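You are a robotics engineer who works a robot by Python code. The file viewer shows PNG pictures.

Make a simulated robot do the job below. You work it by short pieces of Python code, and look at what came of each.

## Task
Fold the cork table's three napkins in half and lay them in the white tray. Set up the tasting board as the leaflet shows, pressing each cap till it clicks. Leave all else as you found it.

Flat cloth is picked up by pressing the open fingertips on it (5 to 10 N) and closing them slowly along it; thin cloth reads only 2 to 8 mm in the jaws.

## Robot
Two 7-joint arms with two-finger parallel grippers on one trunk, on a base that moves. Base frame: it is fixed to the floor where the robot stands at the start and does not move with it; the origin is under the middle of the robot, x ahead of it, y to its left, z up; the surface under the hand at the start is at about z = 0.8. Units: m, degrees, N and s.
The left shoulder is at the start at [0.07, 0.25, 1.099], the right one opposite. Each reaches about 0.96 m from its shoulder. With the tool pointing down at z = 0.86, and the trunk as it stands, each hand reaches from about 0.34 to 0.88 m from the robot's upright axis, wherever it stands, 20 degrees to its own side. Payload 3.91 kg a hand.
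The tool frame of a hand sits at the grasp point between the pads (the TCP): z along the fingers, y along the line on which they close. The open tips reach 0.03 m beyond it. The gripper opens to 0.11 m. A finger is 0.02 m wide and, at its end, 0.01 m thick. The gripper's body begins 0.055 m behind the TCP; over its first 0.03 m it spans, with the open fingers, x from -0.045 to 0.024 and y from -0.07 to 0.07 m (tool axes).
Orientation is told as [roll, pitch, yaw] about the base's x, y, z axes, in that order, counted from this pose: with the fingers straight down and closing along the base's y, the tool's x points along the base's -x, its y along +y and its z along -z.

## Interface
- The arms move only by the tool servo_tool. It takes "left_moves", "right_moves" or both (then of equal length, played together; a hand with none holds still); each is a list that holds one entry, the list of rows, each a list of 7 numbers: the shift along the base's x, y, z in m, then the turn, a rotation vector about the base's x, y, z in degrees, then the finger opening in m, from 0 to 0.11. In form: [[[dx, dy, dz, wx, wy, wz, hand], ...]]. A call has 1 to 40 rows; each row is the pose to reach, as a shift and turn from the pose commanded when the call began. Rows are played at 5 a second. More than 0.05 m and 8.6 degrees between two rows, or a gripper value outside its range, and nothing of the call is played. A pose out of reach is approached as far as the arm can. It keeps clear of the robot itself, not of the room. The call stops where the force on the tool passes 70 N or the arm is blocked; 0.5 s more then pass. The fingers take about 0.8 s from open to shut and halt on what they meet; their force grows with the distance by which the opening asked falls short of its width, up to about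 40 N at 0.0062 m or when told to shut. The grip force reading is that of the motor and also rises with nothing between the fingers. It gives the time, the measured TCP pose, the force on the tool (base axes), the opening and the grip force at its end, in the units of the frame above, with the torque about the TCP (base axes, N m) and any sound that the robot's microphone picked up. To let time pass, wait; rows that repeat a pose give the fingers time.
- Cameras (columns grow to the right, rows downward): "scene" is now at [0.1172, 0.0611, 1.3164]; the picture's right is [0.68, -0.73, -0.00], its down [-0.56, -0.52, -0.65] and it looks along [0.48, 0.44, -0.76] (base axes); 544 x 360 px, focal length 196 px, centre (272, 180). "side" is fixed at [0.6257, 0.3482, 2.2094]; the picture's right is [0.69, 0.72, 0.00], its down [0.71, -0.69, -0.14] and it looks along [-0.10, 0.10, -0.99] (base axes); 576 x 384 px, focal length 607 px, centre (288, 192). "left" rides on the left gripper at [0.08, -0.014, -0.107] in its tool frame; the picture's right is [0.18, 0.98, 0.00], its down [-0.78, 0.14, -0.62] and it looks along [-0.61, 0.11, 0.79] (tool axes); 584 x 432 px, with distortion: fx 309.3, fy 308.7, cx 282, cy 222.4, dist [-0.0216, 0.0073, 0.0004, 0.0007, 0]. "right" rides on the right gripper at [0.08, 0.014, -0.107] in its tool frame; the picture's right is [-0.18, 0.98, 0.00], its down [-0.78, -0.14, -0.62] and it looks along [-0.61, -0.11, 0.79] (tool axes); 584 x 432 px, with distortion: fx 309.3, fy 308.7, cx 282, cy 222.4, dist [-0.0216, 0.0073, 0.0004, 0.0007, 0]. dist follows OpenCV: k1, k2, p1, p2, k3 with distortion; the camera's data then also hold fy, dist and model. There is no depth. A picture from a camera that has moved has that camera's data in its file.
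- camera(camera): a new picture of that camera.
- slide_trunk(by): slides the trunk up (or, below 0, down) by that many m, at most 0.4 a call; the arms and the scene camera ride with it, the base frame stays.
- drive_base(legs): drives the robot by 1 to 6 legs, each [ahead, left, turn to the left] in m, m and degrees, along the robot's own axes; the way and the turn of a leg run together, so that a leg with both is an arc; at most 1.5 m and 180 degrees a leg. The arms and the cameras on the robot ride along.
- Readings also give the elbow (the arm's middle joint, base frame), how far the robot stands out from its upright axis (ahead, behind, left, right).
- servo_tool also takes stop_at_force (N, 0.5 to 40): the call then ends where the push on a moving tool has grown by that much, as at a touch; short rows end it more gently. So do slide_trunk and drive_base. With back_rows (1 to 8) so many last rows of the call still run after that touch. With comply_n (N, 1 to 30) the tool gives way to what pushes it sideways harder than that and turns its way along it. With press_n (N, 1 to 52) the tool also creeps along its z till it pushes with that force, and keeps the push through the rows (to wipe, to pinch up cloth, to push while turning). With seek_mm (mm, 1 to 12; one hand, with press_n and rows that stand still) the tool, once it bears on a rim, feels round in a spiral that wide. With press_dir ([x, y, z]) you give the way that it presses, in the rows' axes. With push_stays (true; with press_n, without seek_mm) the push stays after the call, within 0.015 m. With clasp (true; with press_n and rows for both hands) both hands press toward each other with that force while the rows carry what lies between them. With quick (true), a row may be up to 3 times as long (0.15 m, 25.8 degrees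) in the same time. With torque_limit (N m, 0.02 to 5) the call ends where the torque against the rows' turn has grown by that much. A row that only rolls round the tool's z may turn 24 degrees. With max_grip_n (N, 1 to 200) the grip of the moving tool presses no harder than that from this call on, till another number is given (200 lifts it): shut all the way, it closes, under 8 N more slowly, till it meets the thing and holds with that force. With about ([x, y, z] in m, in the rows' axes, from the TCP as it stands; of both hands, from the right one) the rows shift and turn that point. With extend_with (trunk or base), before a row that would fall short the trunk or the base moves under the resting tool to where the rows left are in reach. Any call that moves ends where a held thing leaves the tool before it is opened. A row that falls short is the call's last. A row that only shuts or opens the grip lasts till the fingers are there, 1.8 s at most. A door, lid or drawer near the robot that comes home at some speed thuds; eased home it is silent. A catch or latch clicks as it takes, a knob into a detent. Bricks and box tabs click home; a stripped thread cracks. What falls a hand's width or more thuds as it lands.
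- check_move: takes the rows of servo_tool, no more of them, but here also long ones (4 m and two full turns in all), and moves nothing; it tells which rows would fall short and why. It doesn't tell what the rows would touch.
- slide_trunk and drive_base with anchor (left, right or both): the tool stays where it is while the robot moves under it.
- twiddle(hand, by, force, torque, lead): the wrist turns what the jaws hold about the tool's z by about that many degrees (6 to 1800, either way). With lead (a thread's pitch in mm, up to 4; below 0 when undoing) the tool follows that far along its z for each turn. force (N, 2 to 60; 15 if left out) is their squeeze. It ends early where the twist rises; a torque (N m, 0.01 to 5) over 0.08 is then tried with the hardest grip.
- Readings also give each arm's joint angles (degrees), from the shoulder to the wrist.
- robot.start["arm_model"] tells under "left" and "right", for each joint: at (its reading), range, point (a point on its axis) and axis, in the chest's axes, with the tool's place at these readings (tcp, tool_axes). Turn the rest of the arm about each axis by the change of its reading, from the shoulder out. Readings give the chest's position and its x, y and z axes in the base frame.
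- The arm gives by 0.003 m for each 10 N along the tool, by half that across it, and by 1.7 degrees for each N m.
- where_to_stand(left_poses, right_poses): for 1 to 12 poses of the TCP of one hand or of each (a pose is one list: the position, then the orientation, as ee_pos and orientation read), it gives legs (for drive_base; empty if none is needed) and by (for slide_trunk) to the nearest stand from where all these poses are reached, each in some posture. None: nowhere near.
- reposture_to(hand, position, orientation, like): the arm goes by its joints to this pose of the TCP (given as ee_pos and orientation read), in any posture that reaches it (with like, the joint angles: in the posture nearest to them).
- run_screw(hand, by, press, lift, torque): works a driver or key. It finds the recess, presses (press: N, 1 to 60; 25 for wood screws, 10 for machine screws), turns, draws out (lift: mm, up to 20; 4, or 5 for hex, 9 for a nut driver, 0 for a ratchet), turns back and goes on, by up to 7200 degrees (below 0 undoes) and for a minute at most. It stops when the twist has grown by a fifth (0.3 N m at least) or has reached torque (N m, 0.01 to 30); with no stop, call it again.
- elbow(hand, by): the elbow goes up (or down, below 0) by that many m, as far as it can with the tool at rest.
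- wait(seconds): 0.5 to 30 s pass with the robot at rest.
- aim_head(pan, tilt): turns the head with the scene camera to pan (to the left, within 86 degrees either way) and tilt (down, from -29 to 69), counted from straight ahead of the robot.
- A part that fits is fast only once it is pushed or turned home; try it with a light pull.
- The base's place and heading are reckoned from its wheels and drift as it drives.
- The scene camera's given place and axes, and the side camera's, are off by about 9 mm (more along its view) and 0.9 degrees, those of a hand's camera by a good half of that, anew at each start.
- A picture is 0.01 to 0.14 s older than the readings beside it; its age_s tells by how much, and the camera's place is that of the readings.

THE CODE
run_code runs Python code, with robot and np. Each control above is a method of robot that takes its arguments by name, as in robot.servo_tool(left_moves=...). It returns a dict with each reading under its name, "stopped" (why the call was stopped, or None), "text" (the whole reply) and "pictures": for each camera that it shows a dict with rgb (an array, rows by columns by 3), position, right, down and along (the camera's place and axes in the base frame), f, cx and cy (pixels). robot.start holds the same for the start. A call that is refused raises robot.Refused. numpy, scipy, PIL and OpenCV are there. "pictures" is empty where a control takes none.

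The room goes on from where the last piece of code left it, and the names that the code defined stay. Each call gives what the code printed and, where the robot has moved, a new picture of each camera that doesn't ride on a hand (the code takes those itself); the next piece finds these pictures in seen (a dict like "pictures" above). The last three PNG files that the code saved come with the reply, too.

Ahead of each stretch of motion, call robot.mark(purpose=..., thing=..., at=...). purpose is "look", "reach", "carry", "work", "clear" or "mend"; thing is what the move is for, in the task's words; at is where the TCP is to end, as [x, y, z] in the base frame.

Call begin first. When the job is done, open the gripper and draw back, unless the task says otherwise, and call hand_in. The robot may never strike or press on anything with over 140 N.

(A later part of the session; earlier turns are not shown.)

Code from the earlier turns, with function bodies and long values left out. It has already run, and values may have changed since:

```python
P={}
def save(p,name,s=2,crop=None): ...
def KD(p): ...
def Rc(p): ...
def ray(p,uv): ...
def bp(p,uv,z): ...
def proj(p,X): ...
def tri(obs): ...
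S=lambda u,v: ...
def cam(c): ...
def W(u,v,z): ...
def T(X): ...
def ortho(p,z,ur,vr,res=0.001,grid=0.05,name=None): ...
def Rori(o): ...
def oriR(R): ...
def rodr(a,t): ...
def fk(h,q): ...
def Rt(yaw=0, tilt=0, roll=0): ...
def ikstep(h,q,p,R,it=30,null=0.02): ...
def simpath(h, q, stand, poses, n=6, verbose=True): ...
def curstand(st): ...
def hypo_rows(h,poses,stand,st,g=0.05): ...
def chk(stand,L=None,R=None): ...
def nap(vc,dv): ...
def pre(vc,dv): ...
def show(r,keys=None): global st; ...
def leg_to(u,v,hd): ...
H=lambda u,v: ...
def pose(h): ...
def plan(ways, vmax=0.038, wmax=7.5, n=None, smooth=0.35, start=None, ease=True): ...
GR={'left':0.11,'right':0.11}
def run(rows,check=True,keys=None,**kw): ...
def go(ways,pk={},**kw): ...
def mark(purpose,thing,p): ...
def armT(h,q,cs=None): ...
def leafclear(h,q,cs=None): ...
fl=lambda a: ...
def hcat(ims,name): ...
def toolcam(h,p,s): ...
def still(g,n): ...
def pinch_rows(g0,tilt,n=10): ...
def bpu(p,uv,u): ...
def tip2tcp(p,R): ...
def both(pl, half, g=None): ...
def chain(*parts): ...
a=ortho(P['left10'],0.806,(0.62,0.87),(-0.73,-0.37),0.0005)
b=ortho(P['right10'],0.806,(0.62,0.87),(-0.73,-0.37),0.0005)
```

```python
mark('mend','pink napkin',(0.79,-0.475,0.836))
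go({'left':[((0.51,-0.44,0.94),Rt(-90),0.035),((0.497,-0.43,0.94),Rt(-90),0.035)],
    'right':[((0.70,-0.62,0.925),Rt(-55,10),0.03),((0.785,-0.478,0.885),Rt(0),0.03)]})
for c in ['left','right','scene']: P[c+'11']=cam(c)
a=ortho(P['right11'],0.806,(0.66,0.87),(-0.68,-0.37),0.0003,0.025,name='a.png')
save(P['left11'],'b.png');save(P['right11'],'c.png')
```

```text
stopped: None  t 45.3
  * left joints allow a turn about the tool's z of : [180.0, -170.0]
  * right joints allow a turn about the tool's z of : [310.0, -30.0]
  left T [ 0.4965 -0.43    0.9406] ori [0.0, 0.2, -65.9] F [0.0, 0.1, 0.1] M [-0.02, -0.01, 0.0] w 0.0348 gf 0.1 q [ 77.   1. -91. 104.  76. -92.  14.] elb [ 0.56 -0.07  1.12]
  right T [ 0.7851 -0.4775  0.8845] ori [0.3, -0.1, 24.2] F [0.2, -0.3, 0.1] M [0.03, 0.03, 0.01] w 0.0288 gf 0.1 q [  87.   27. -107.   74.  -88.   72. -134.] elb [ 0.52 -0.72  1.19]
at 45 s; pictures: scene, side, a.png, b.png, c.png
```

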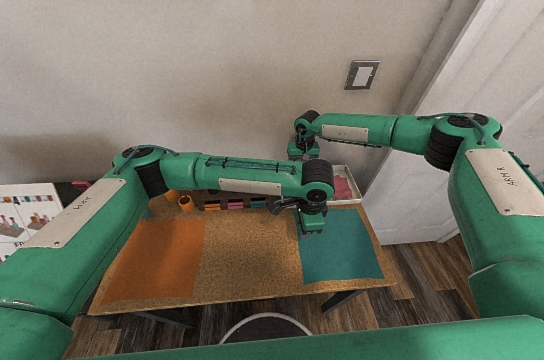

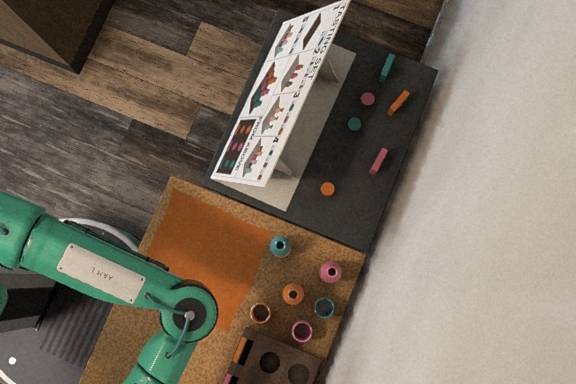

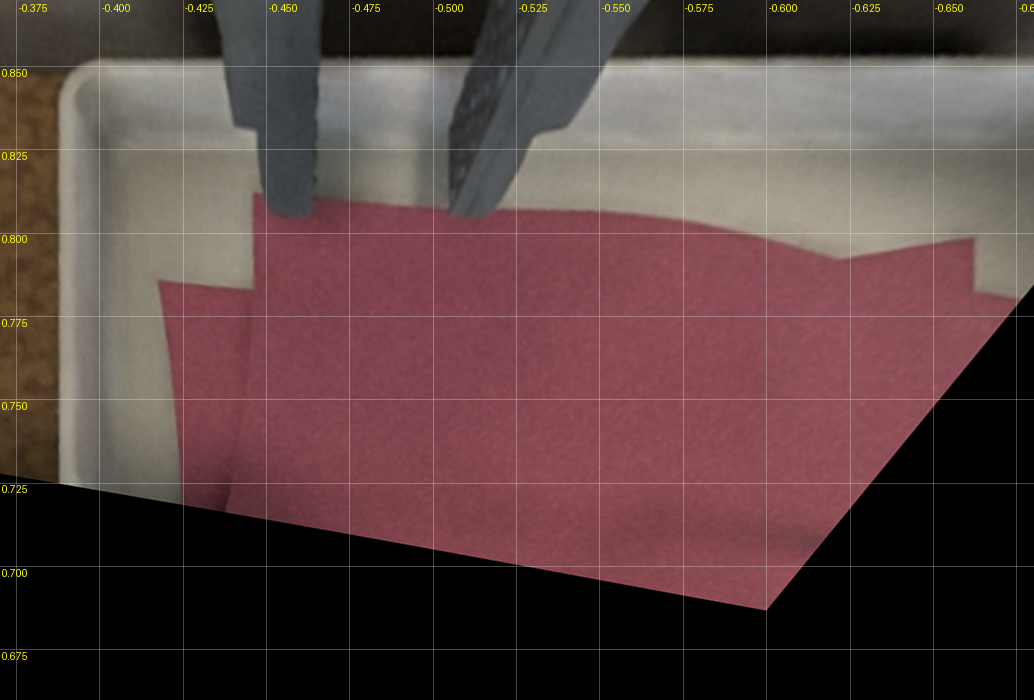

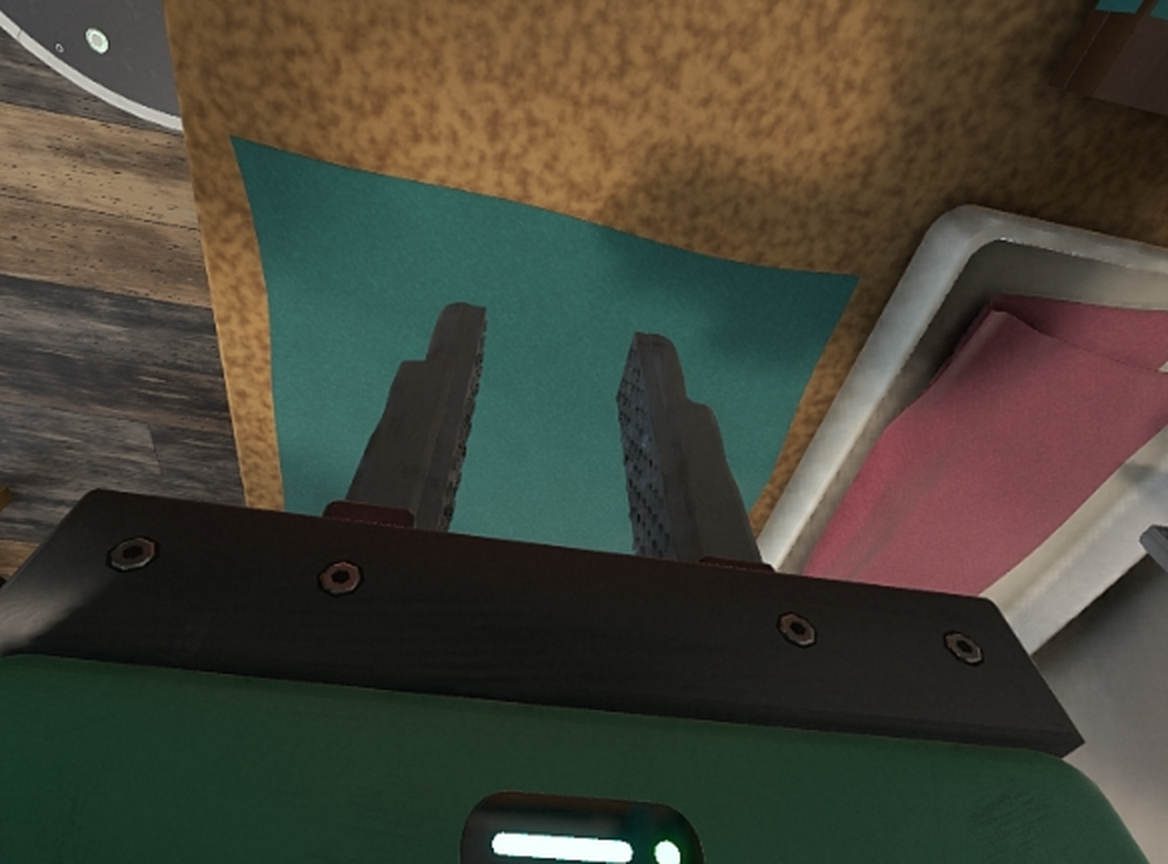

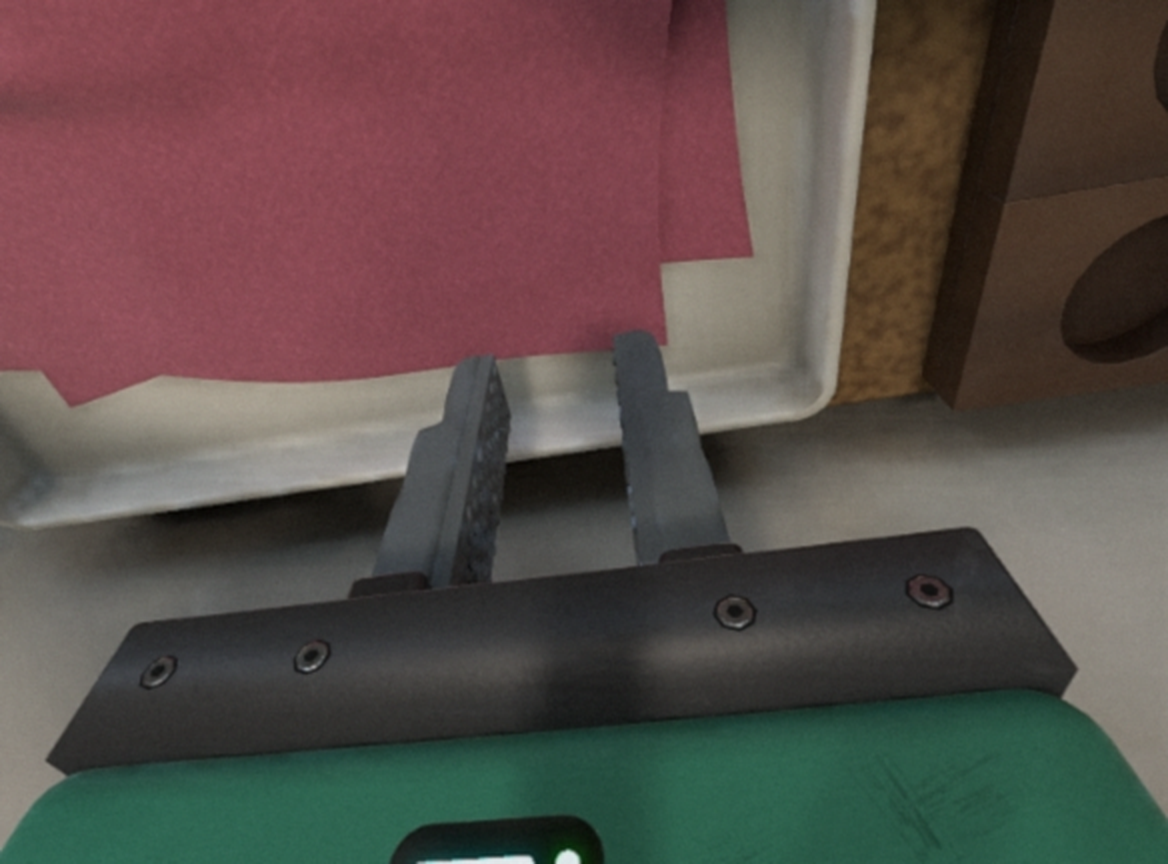

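```python
go({'right':[((0.795,-0.478,0.839),Rt(0),0.03)]})
r=run({'right':still(0.03,5)},check=False,press_n=7)
P['right12']=cam('right');save(P['right12'],'c.png')
```

```text
stopped: None  t 46.4
  * right joints allow a turn about the tool's z of : [310.0, -30.0]
  right T [ 0.7947 -0.4786  0.8389] ori [0.3, -0.1, 24.1] F [0.1, -0.1, 0.5] M [0.02, 0.02, 0.01] w 0.0288 gf 0.0 q [  83.   25. -107.   69.  -89.   69. -136.] elb [ 0.53 -0.7   1.17]
stopped: None  t 47.5
  * left_mean force : [0.05, 0.02, 0.01]
  * right_mean force : [0.18, -0.31, 2.89]
  * right joints allow a turn about the tool's z of : [310.0, -30.0]
  right T [ 0.7955 -0.4784  0.8331] ori [-0.3, 0.0, 24.1] F [0.0, 0.1, 6.6] M [-0.14, 0.0, 0.0] w 0.0288 gf 0.1 q [  82.   24. -107.   68.  -89.   68. -136.] elb [ 0.53 -0.7   1.16]
at 48 s; pictures: scene, side, c.png
```

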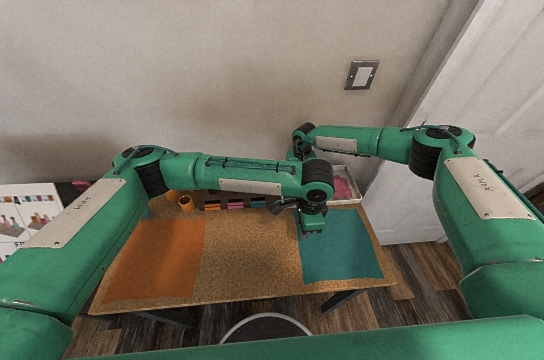

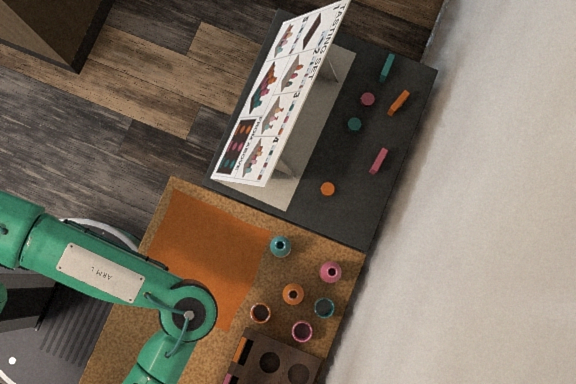

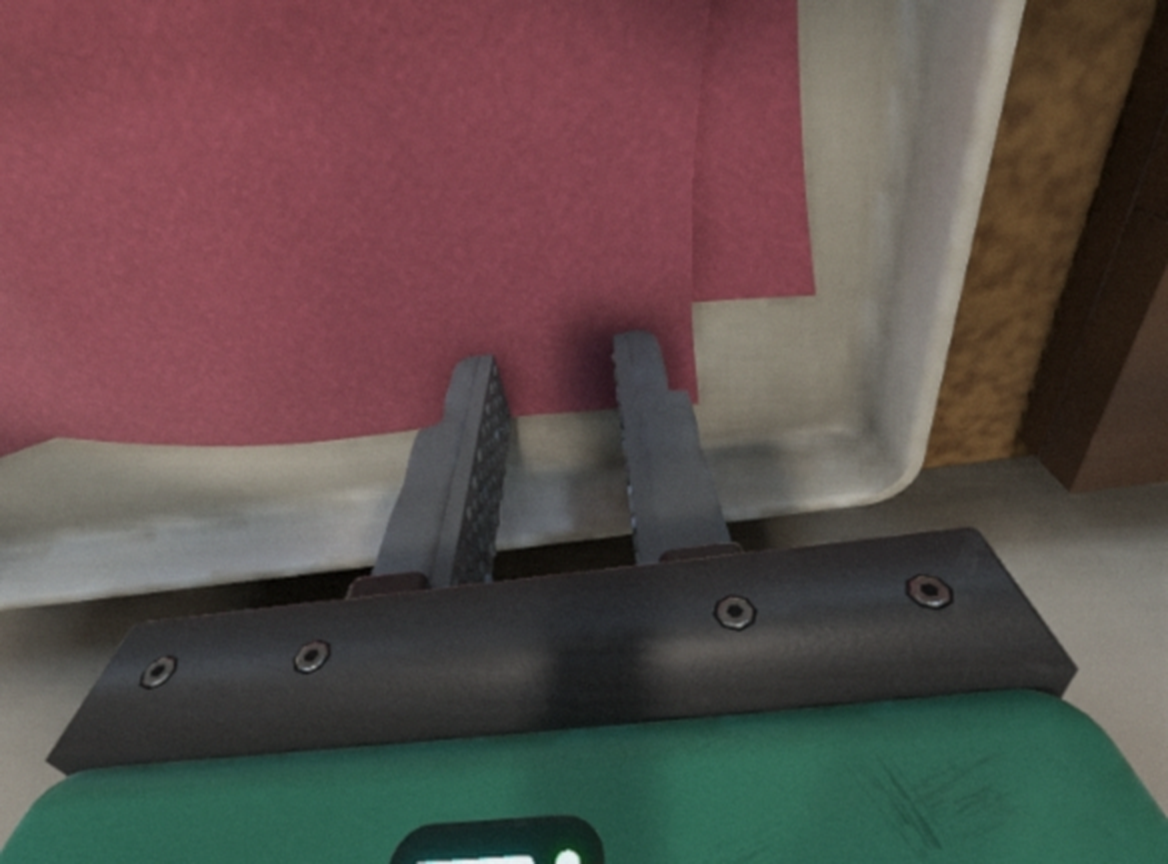

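```python
def rel(du,dv,dz,g,w=(0,0,0)): return fl(W(du,dv,dz))+fl(W(*w))+[float(g)]
run({'right':[rel(0,0,0.006,0.03),rel(0.0045,0.003,0.006,0.03),rel(0.0045,0.003,0.004,0.03)]},check=False)
r=run({'right':still(0.03,4)},check=False,press_n=7)
print(T(r['right_moment']))
P['right12']=cam('right');save(P['right12'],'c.png')
```

```text
stopped: None  t 48.6
  * right joints allow a turn about the tool's z of : [310.0, -30.0]
  right T [ 0.7999 -0.4759  0.8335] ori [-0.2, 0.0, 24.1] F [0.5, -0.1, 0.3] M [0.01, 0.07, 0.0] w 0.0288 gf 0.0 q [  82.   24. -107.   67.  -89.   69. -137.] elb [ 0.53 -0.7   1.16]
stopped: None  t 49.6
  * left_mean force : [-0.02, 0.05, 0.02]
  * right_mean force : [0.15, -0.85, 6.08]
  * right joints allow a turn about the tool's z of : [310.0, -30.0]
  right T [ 0.7999 -0.4756  0.8328] ori [-0.3, -0.1, 24.1] F [1.2, 0.5, 6.6] M [-0.01, 0.05, 0.01] w 0.0288 gf 0.0 q [  82.   23. -107.   66.  -89.   69. -137.] elb [ 0.53 -0.69  1.16]
[0.0112 0.0497 0.01  ]
at 50 s; pictures: scene, side, c.png
```

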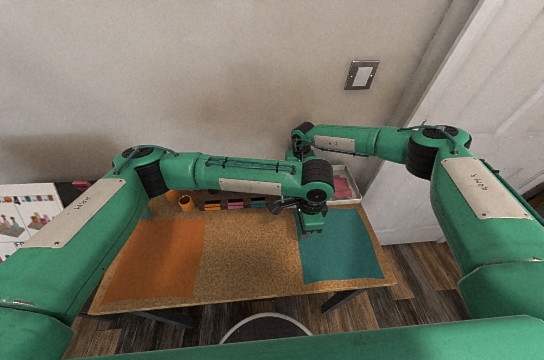

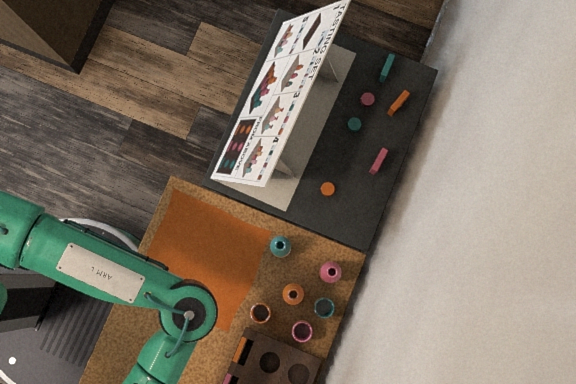

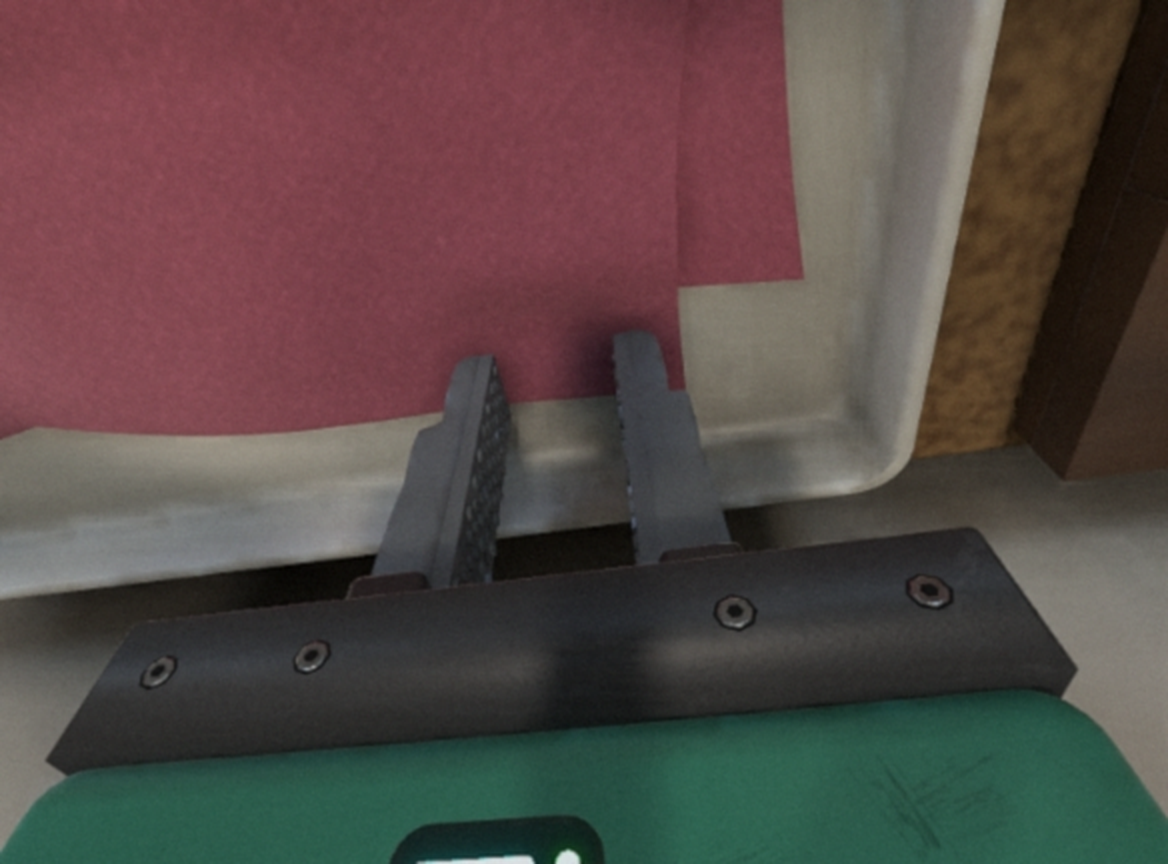

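```python
r=run({'right':[[0,0,0,0,0,0,g] for g in [0.024,0.019,0.014,0.008,0.0]]},check=False,press_n=7)
P['right13']=cam('right');save(P['right13'],'c.png')
ortho(P['right13'],0.806,(0.66,0.87),(-0.68,-0.37),0.0003,0.025,name='a.png');
```

```text
stopped: None  t 52.0
  * left_mean force : [0.0, 0.02, -0.1]
  * right_mean force : [0.7, -0.52, 6.77]
  * right joints allow a turn about the tool's z of : [310.0, -30.0]
  right T [ 0.8    -0.4752  0.8328] ori [-0.1, -0.3, 24.0] F [-1.2, -0.6, 8.7] M [-0.07, 0.16, 0.0] w 0.0015 gf 24.8 q [  82.   24. -107.   67.  -89.   68. -137.] elb [ 0.53 -0.69  1.16]
at 52 s; pictures: scene, side, c.png, a.png
```

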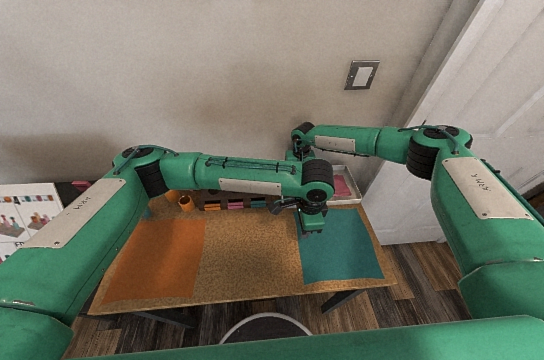

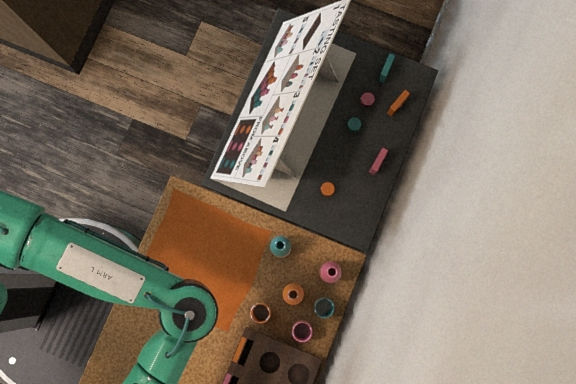

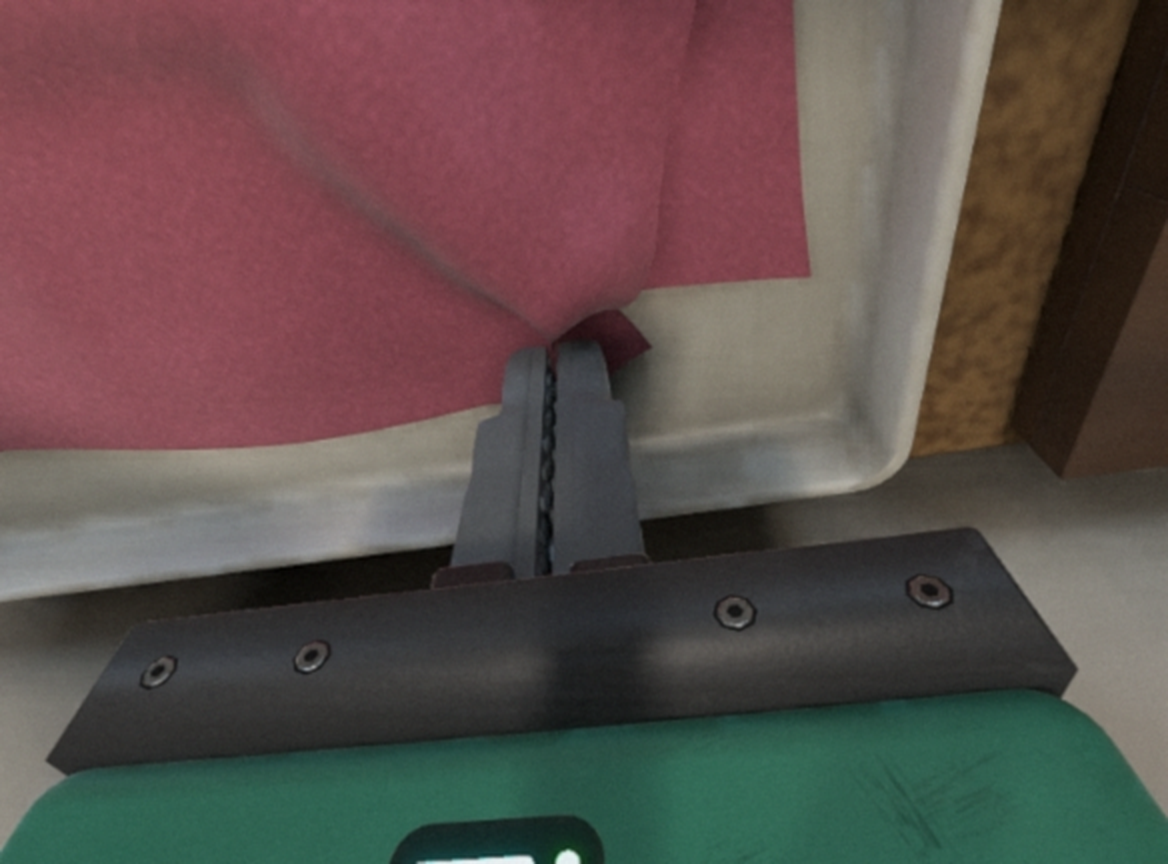

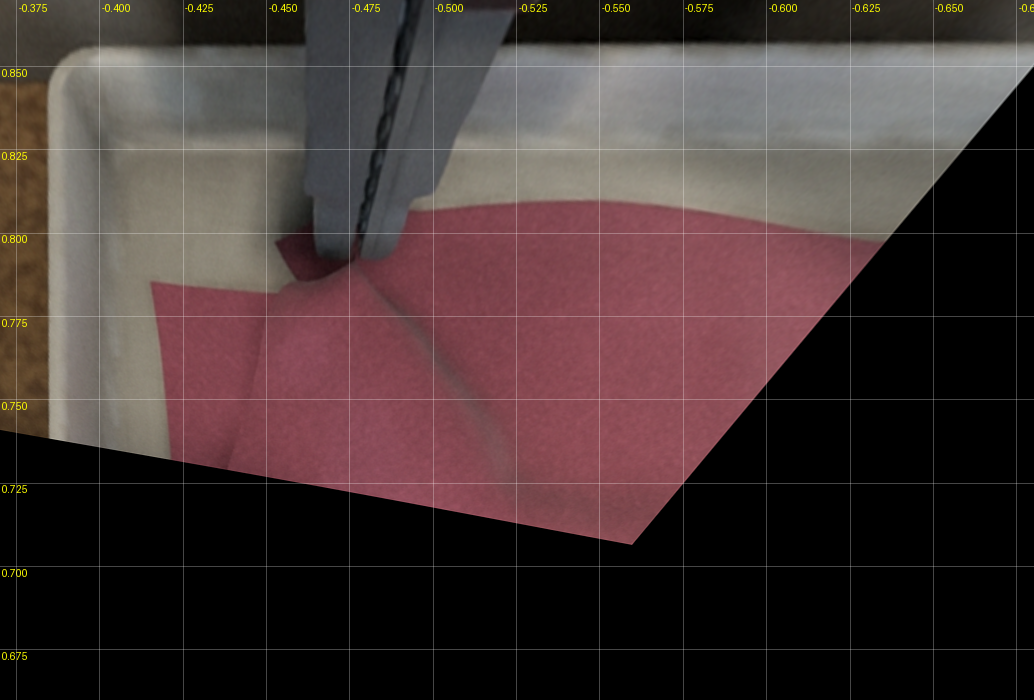

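```python
mark('mend','pink napkin',(0.774,-0.453,0.84))
go({'right':[((0.792,-0.472,0.862),Rt(0),0),((0.770,-0.458,0.868),Rt(3),0),((0.774,-0.452,0.841),Rt(6),0)]},pk=dict(vmax=0.012))
for c in ['left','right','scene']: P[c+'14']=cam(c)
a=ortho(P['right14'],0.806,(0.64,0.87),(-0.70,-0.37),0.0003,0.025,name='a.png')
save(P['left14'],'b.png');save(P['scene14'],'c.png',8,(270,150,380,220))
```

```text
stopped: None  t 54.2
  * right joints allow a turn about the tool's z of : [310.0, -30.0]
  right T [ 0.7735 -0.4524  0.8371] ori [0.0, 0.2, 29.9] F [0.3, 0.2, 0.3] M [-0.04, 0.02, -0.02] w 0.0015 gf 24.6 q [  83.   24. -107.   73.  -91.   69. -137.] elb [ 0.53 -0.7   1.16]
at 54 s; pictures: scene, side, a.png, b.png, c.png
```

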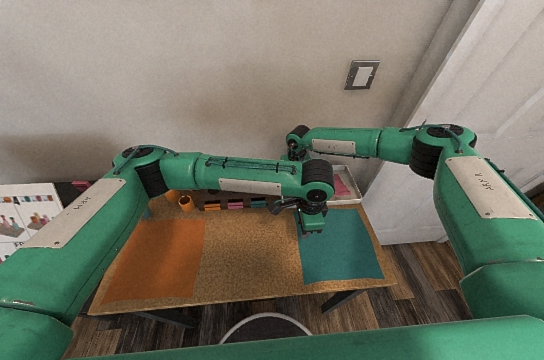

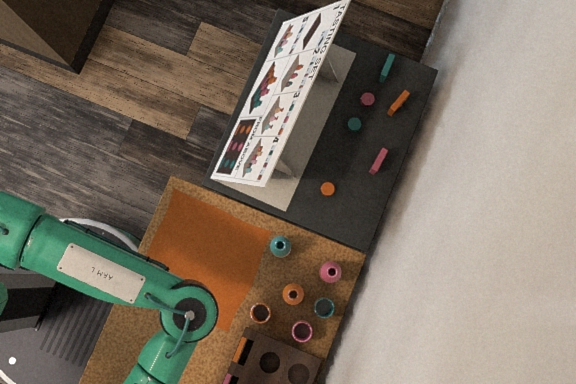

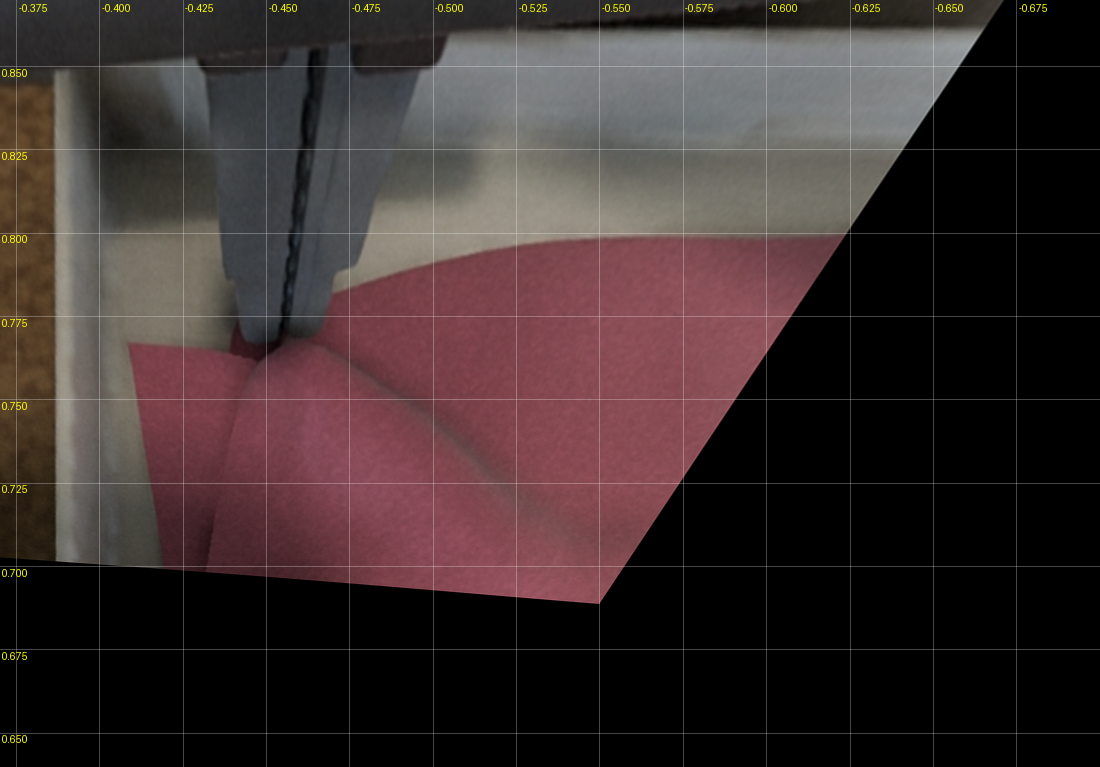

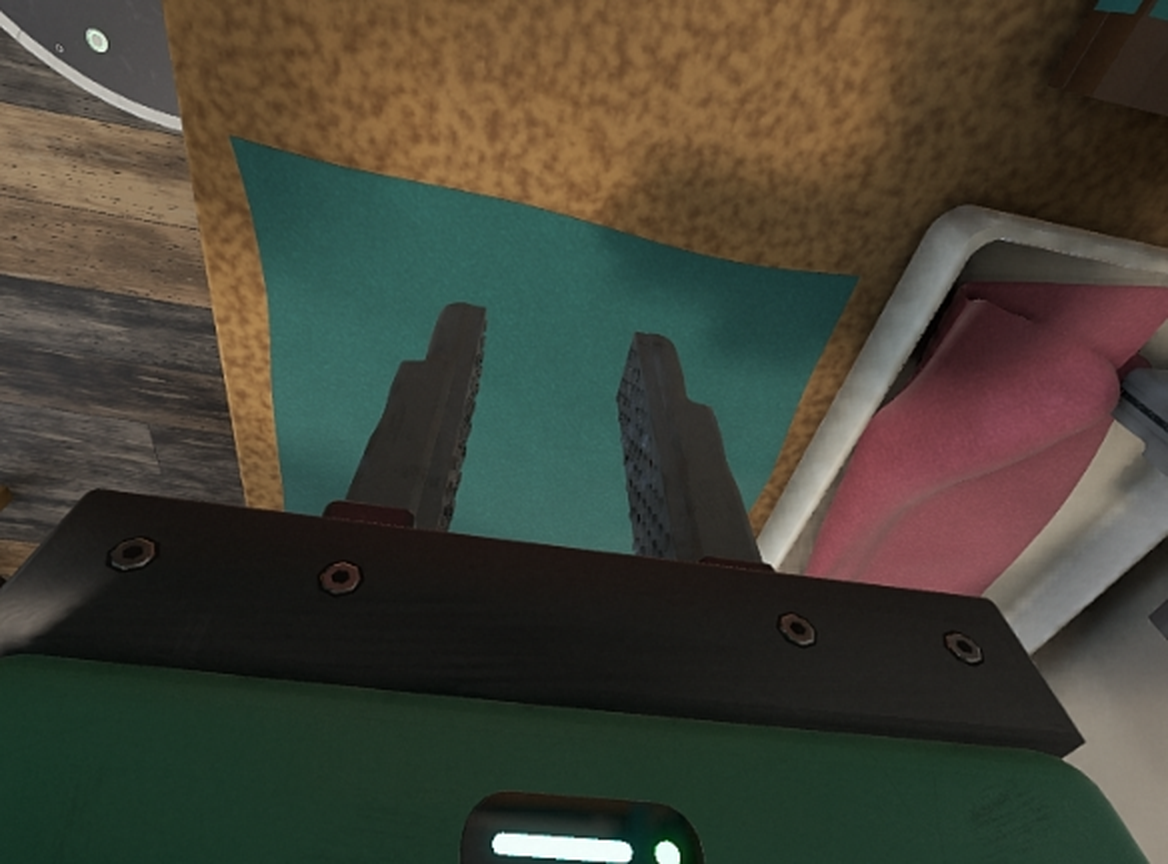

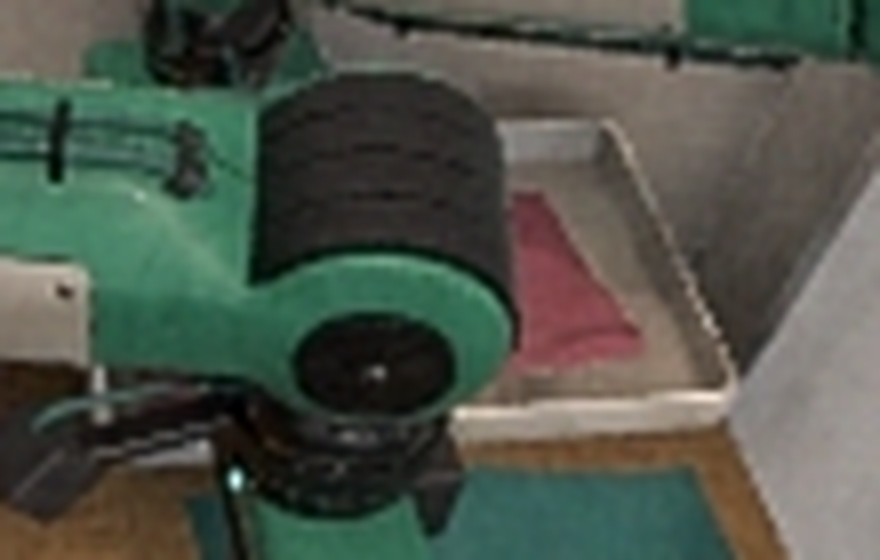

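```python
mark('clear','pink napkin',(0.74,-0.53,0.94))
GR['right']=0.03
a={'right':[rel(0,0.002,0.001,0.014),rel(0,0.005,0.002,0.03)]}
p0,Ra=pose('right')
b=plan({'right':[(p0+[0,0.005,0.035],None,0.035),((0.735,-0.54,0.95),Rt(-5),0.035)]},vmax=0.03)
b['right']=b['right'][1:]
run(chain(a,b))
for c in ['left','right','scene']: P[c+'15']=cam(c)
a=ortho(P['right15'],0.806,(0.62,0.87),(-0.72,-0.37),0.0003,0.025,name='a.png')
save(P['left15'],'b.png');save(P['right15'],'c.png')
```

```text
stopped: None  t 56.2
  * right joints allow a turn about the tool's z of : [300.0, -40.0]
  right T [ 0.7355 -0.5404  0.9502] ori [0.2, -0.1, 19.3] F [0.5, -0.5, 0.0] M [0.07, 0.06, -0.01] w 0.0352 gf 0.1 q [  93.   40. -105.   90.  -88.   76. -127.] elb [ 0.48 -0.8   1.23]
at 56 s; pictures: scene, side, a.png, b.png, c.png
```

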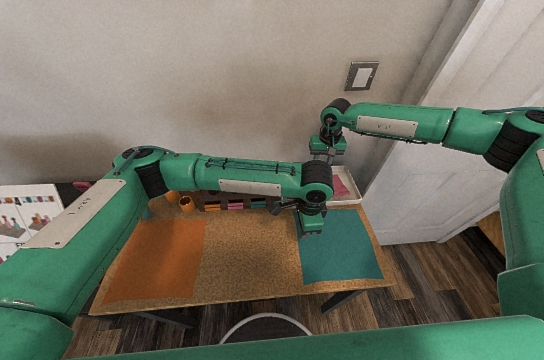

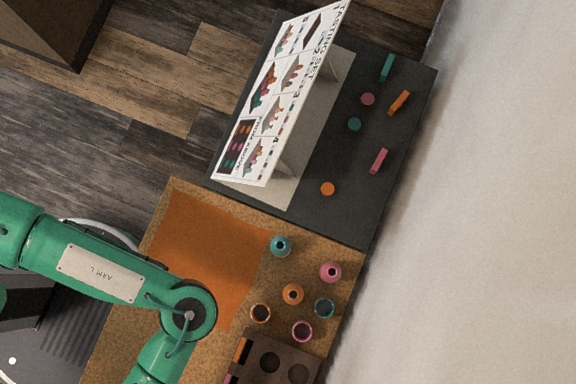

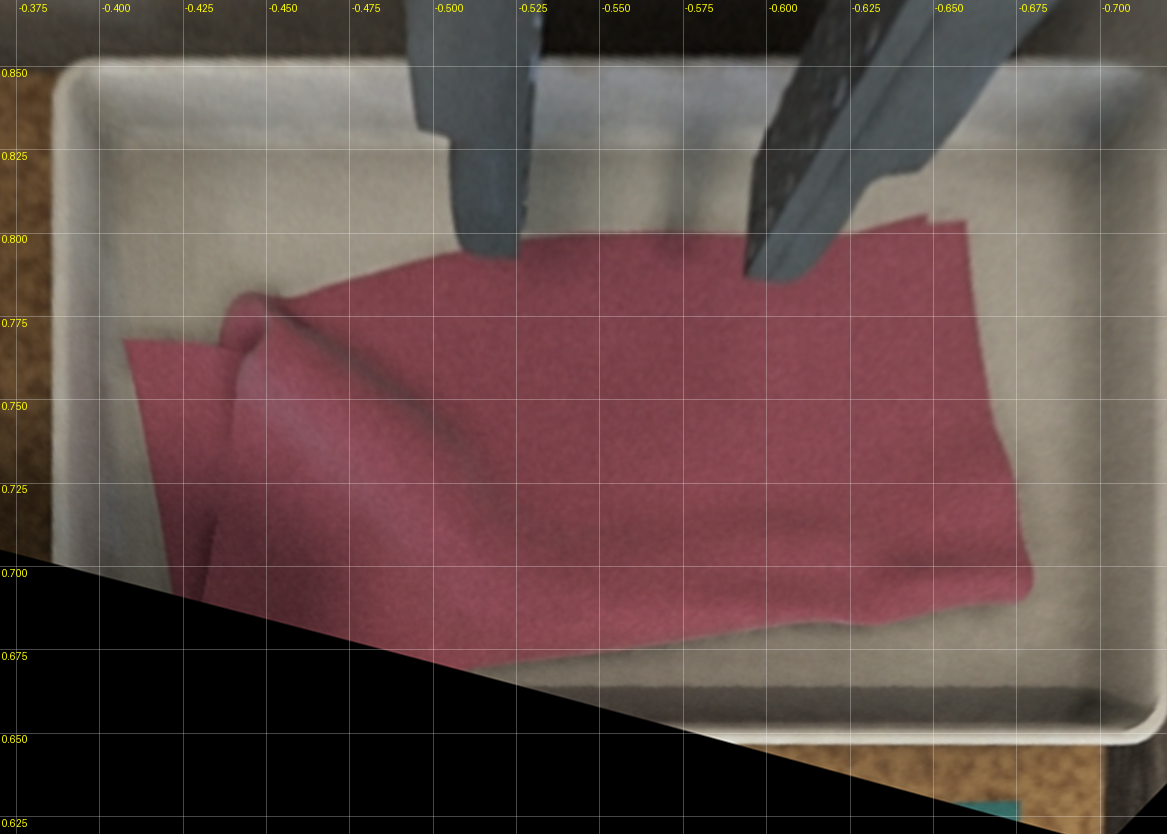

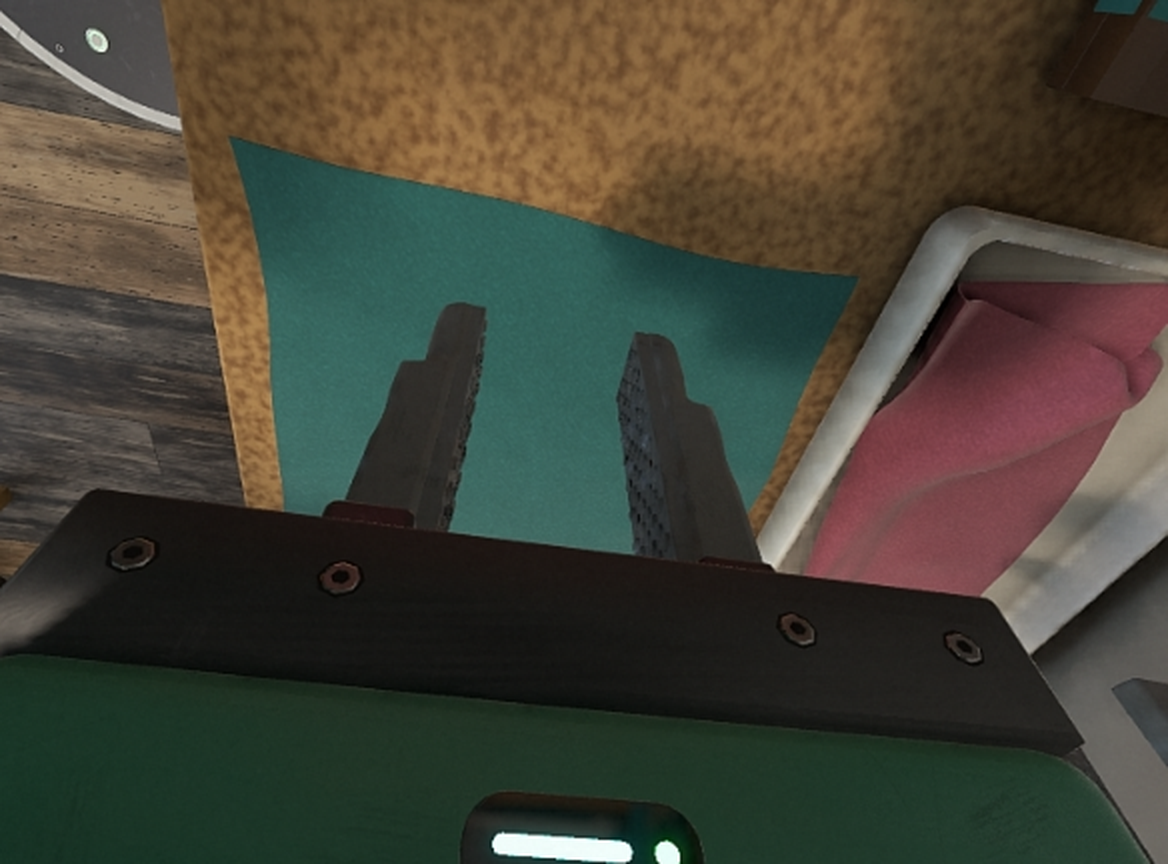

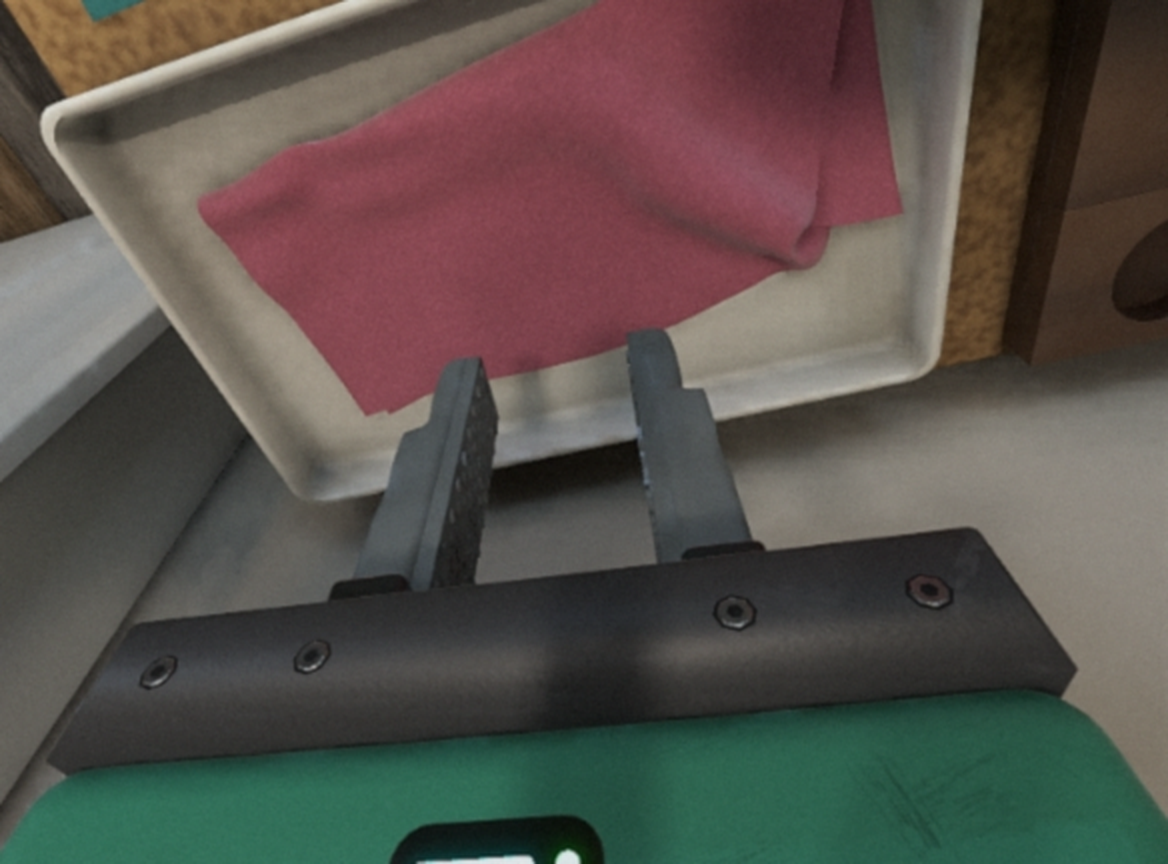

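```python
save(P['left15'],'a.png',10,(484,125,584,235))
save(P['right15'],'b.png',8,(320,40,470,160))
for a,b in [((1135,400),(800,250)),((1122,365),(815,222)),((1158,352),(828,232))]:
    X,e=tri([(P['left15'],H(*a)),(P['right15'],H(*b))]);print(T(X),e)
```

```text
[ 0.7668 -0.4522  0.8173] [0.0021, 0.0021]
[ 0.7624 -0.4421  0.8042] [0.0021, 0.0021]
[ 0.7705 -0.4346  0.804 ] [0.0009, 0.0009]
at 56 s; pictures: a.png, b.png
```

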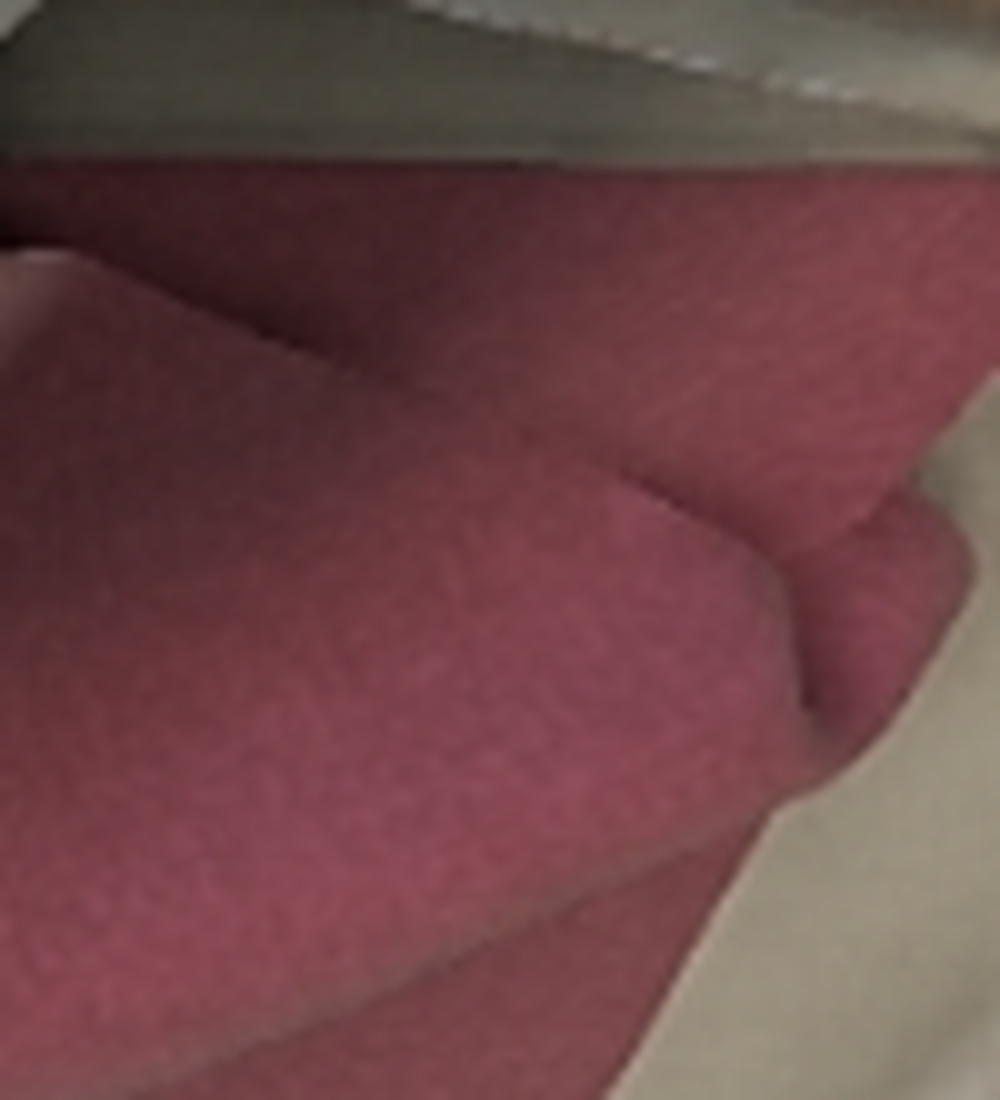

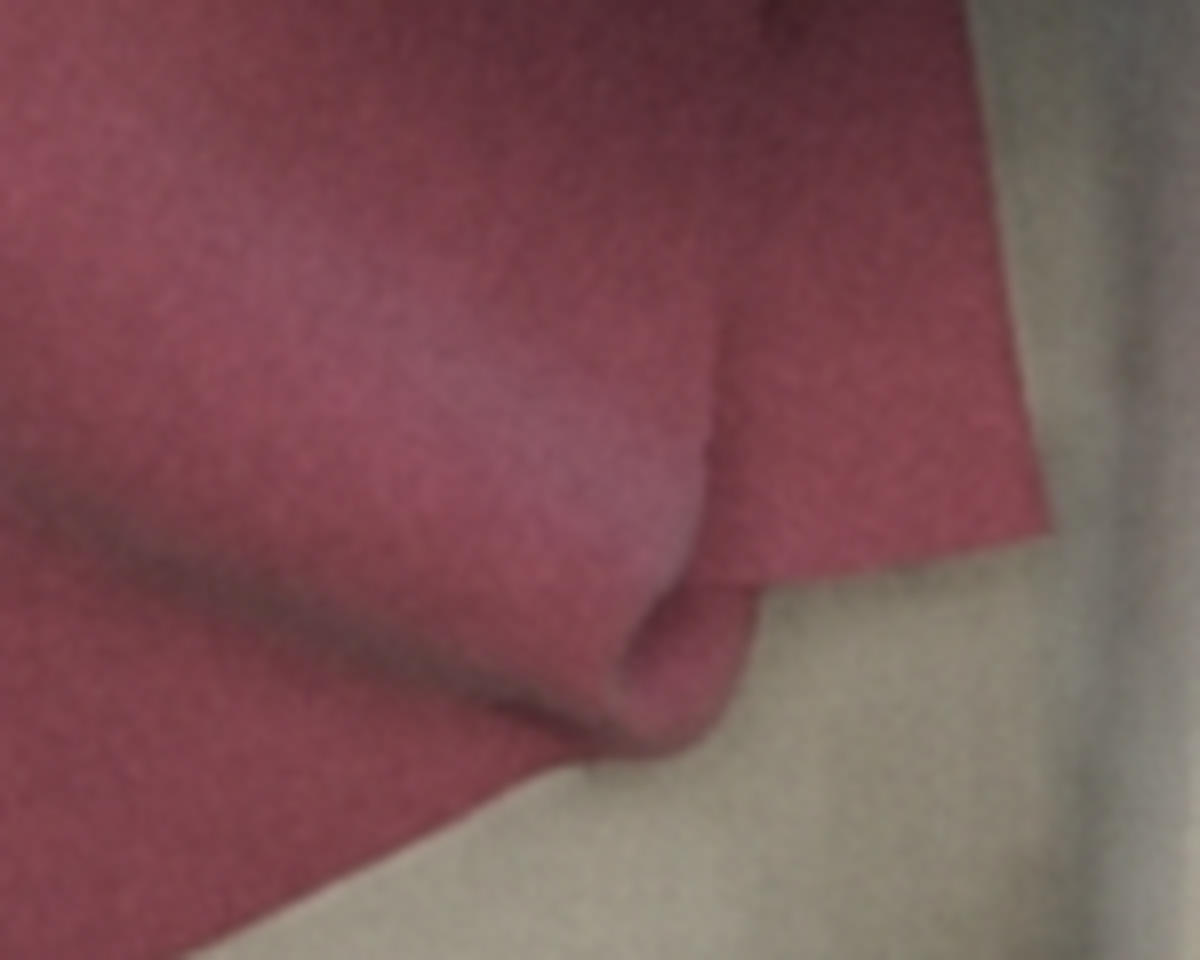

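```python
mark('reach','teal napkin',(0.50,-0.645,0.83))
go({'left':[((0.497,-0.44,0.93),Rt(-90),0.034),((0.497,-0.452,0.89),Rt(-90),0.034)],
    'right':[((0.60,-0.655,0.94),Rt(-55),0.034),((0.497,-0.648,0.887),Rt(-90),0.034)]})
for c in ['left','right']: P[c+'16']=cam(c)
a=ortho(P['left16'],0.80,(0.34,0.66),(-0.62,-0.38),0.0004,0.025);b=ortho(P['right16'],0.80,(0.34,0.66),(-0.72,-0.50),0.0004,0.025);hcat([a,b],'a.png')
```

```text
stopped: None  t 59.2
  * left joints allow a turn about the tool's z of : [180.0, -170.0]
  * right joints allow a turn about the tool's z of : [200.0, -140.0]
  left T [ 0.4964 -0.452   0.8898] ori [0.0, -0.2, -66.0] F [0.1, 0.2, 0.1] M [-0.02, 0.01, -0.01] w 0.0348 gf 0.0 q [ 72.  -2. -95.  98.  72. -88.  12.] elb [ 0.55 -0.08  1.1 ]
  right T [ 0.4963 -0.6481  0.8874] ori [0.0, 0.1, -66.3] F [0.6, -0.3, 0.4] M [0.03, 0.08, 0.0] w 0.0352 gf 0.1 q [  88.   74. -114.  128. -107.   71.  -33.] elb [ 0.29 -0.93  1.21]
at 59 s; pictures: scene, side, a.png
```

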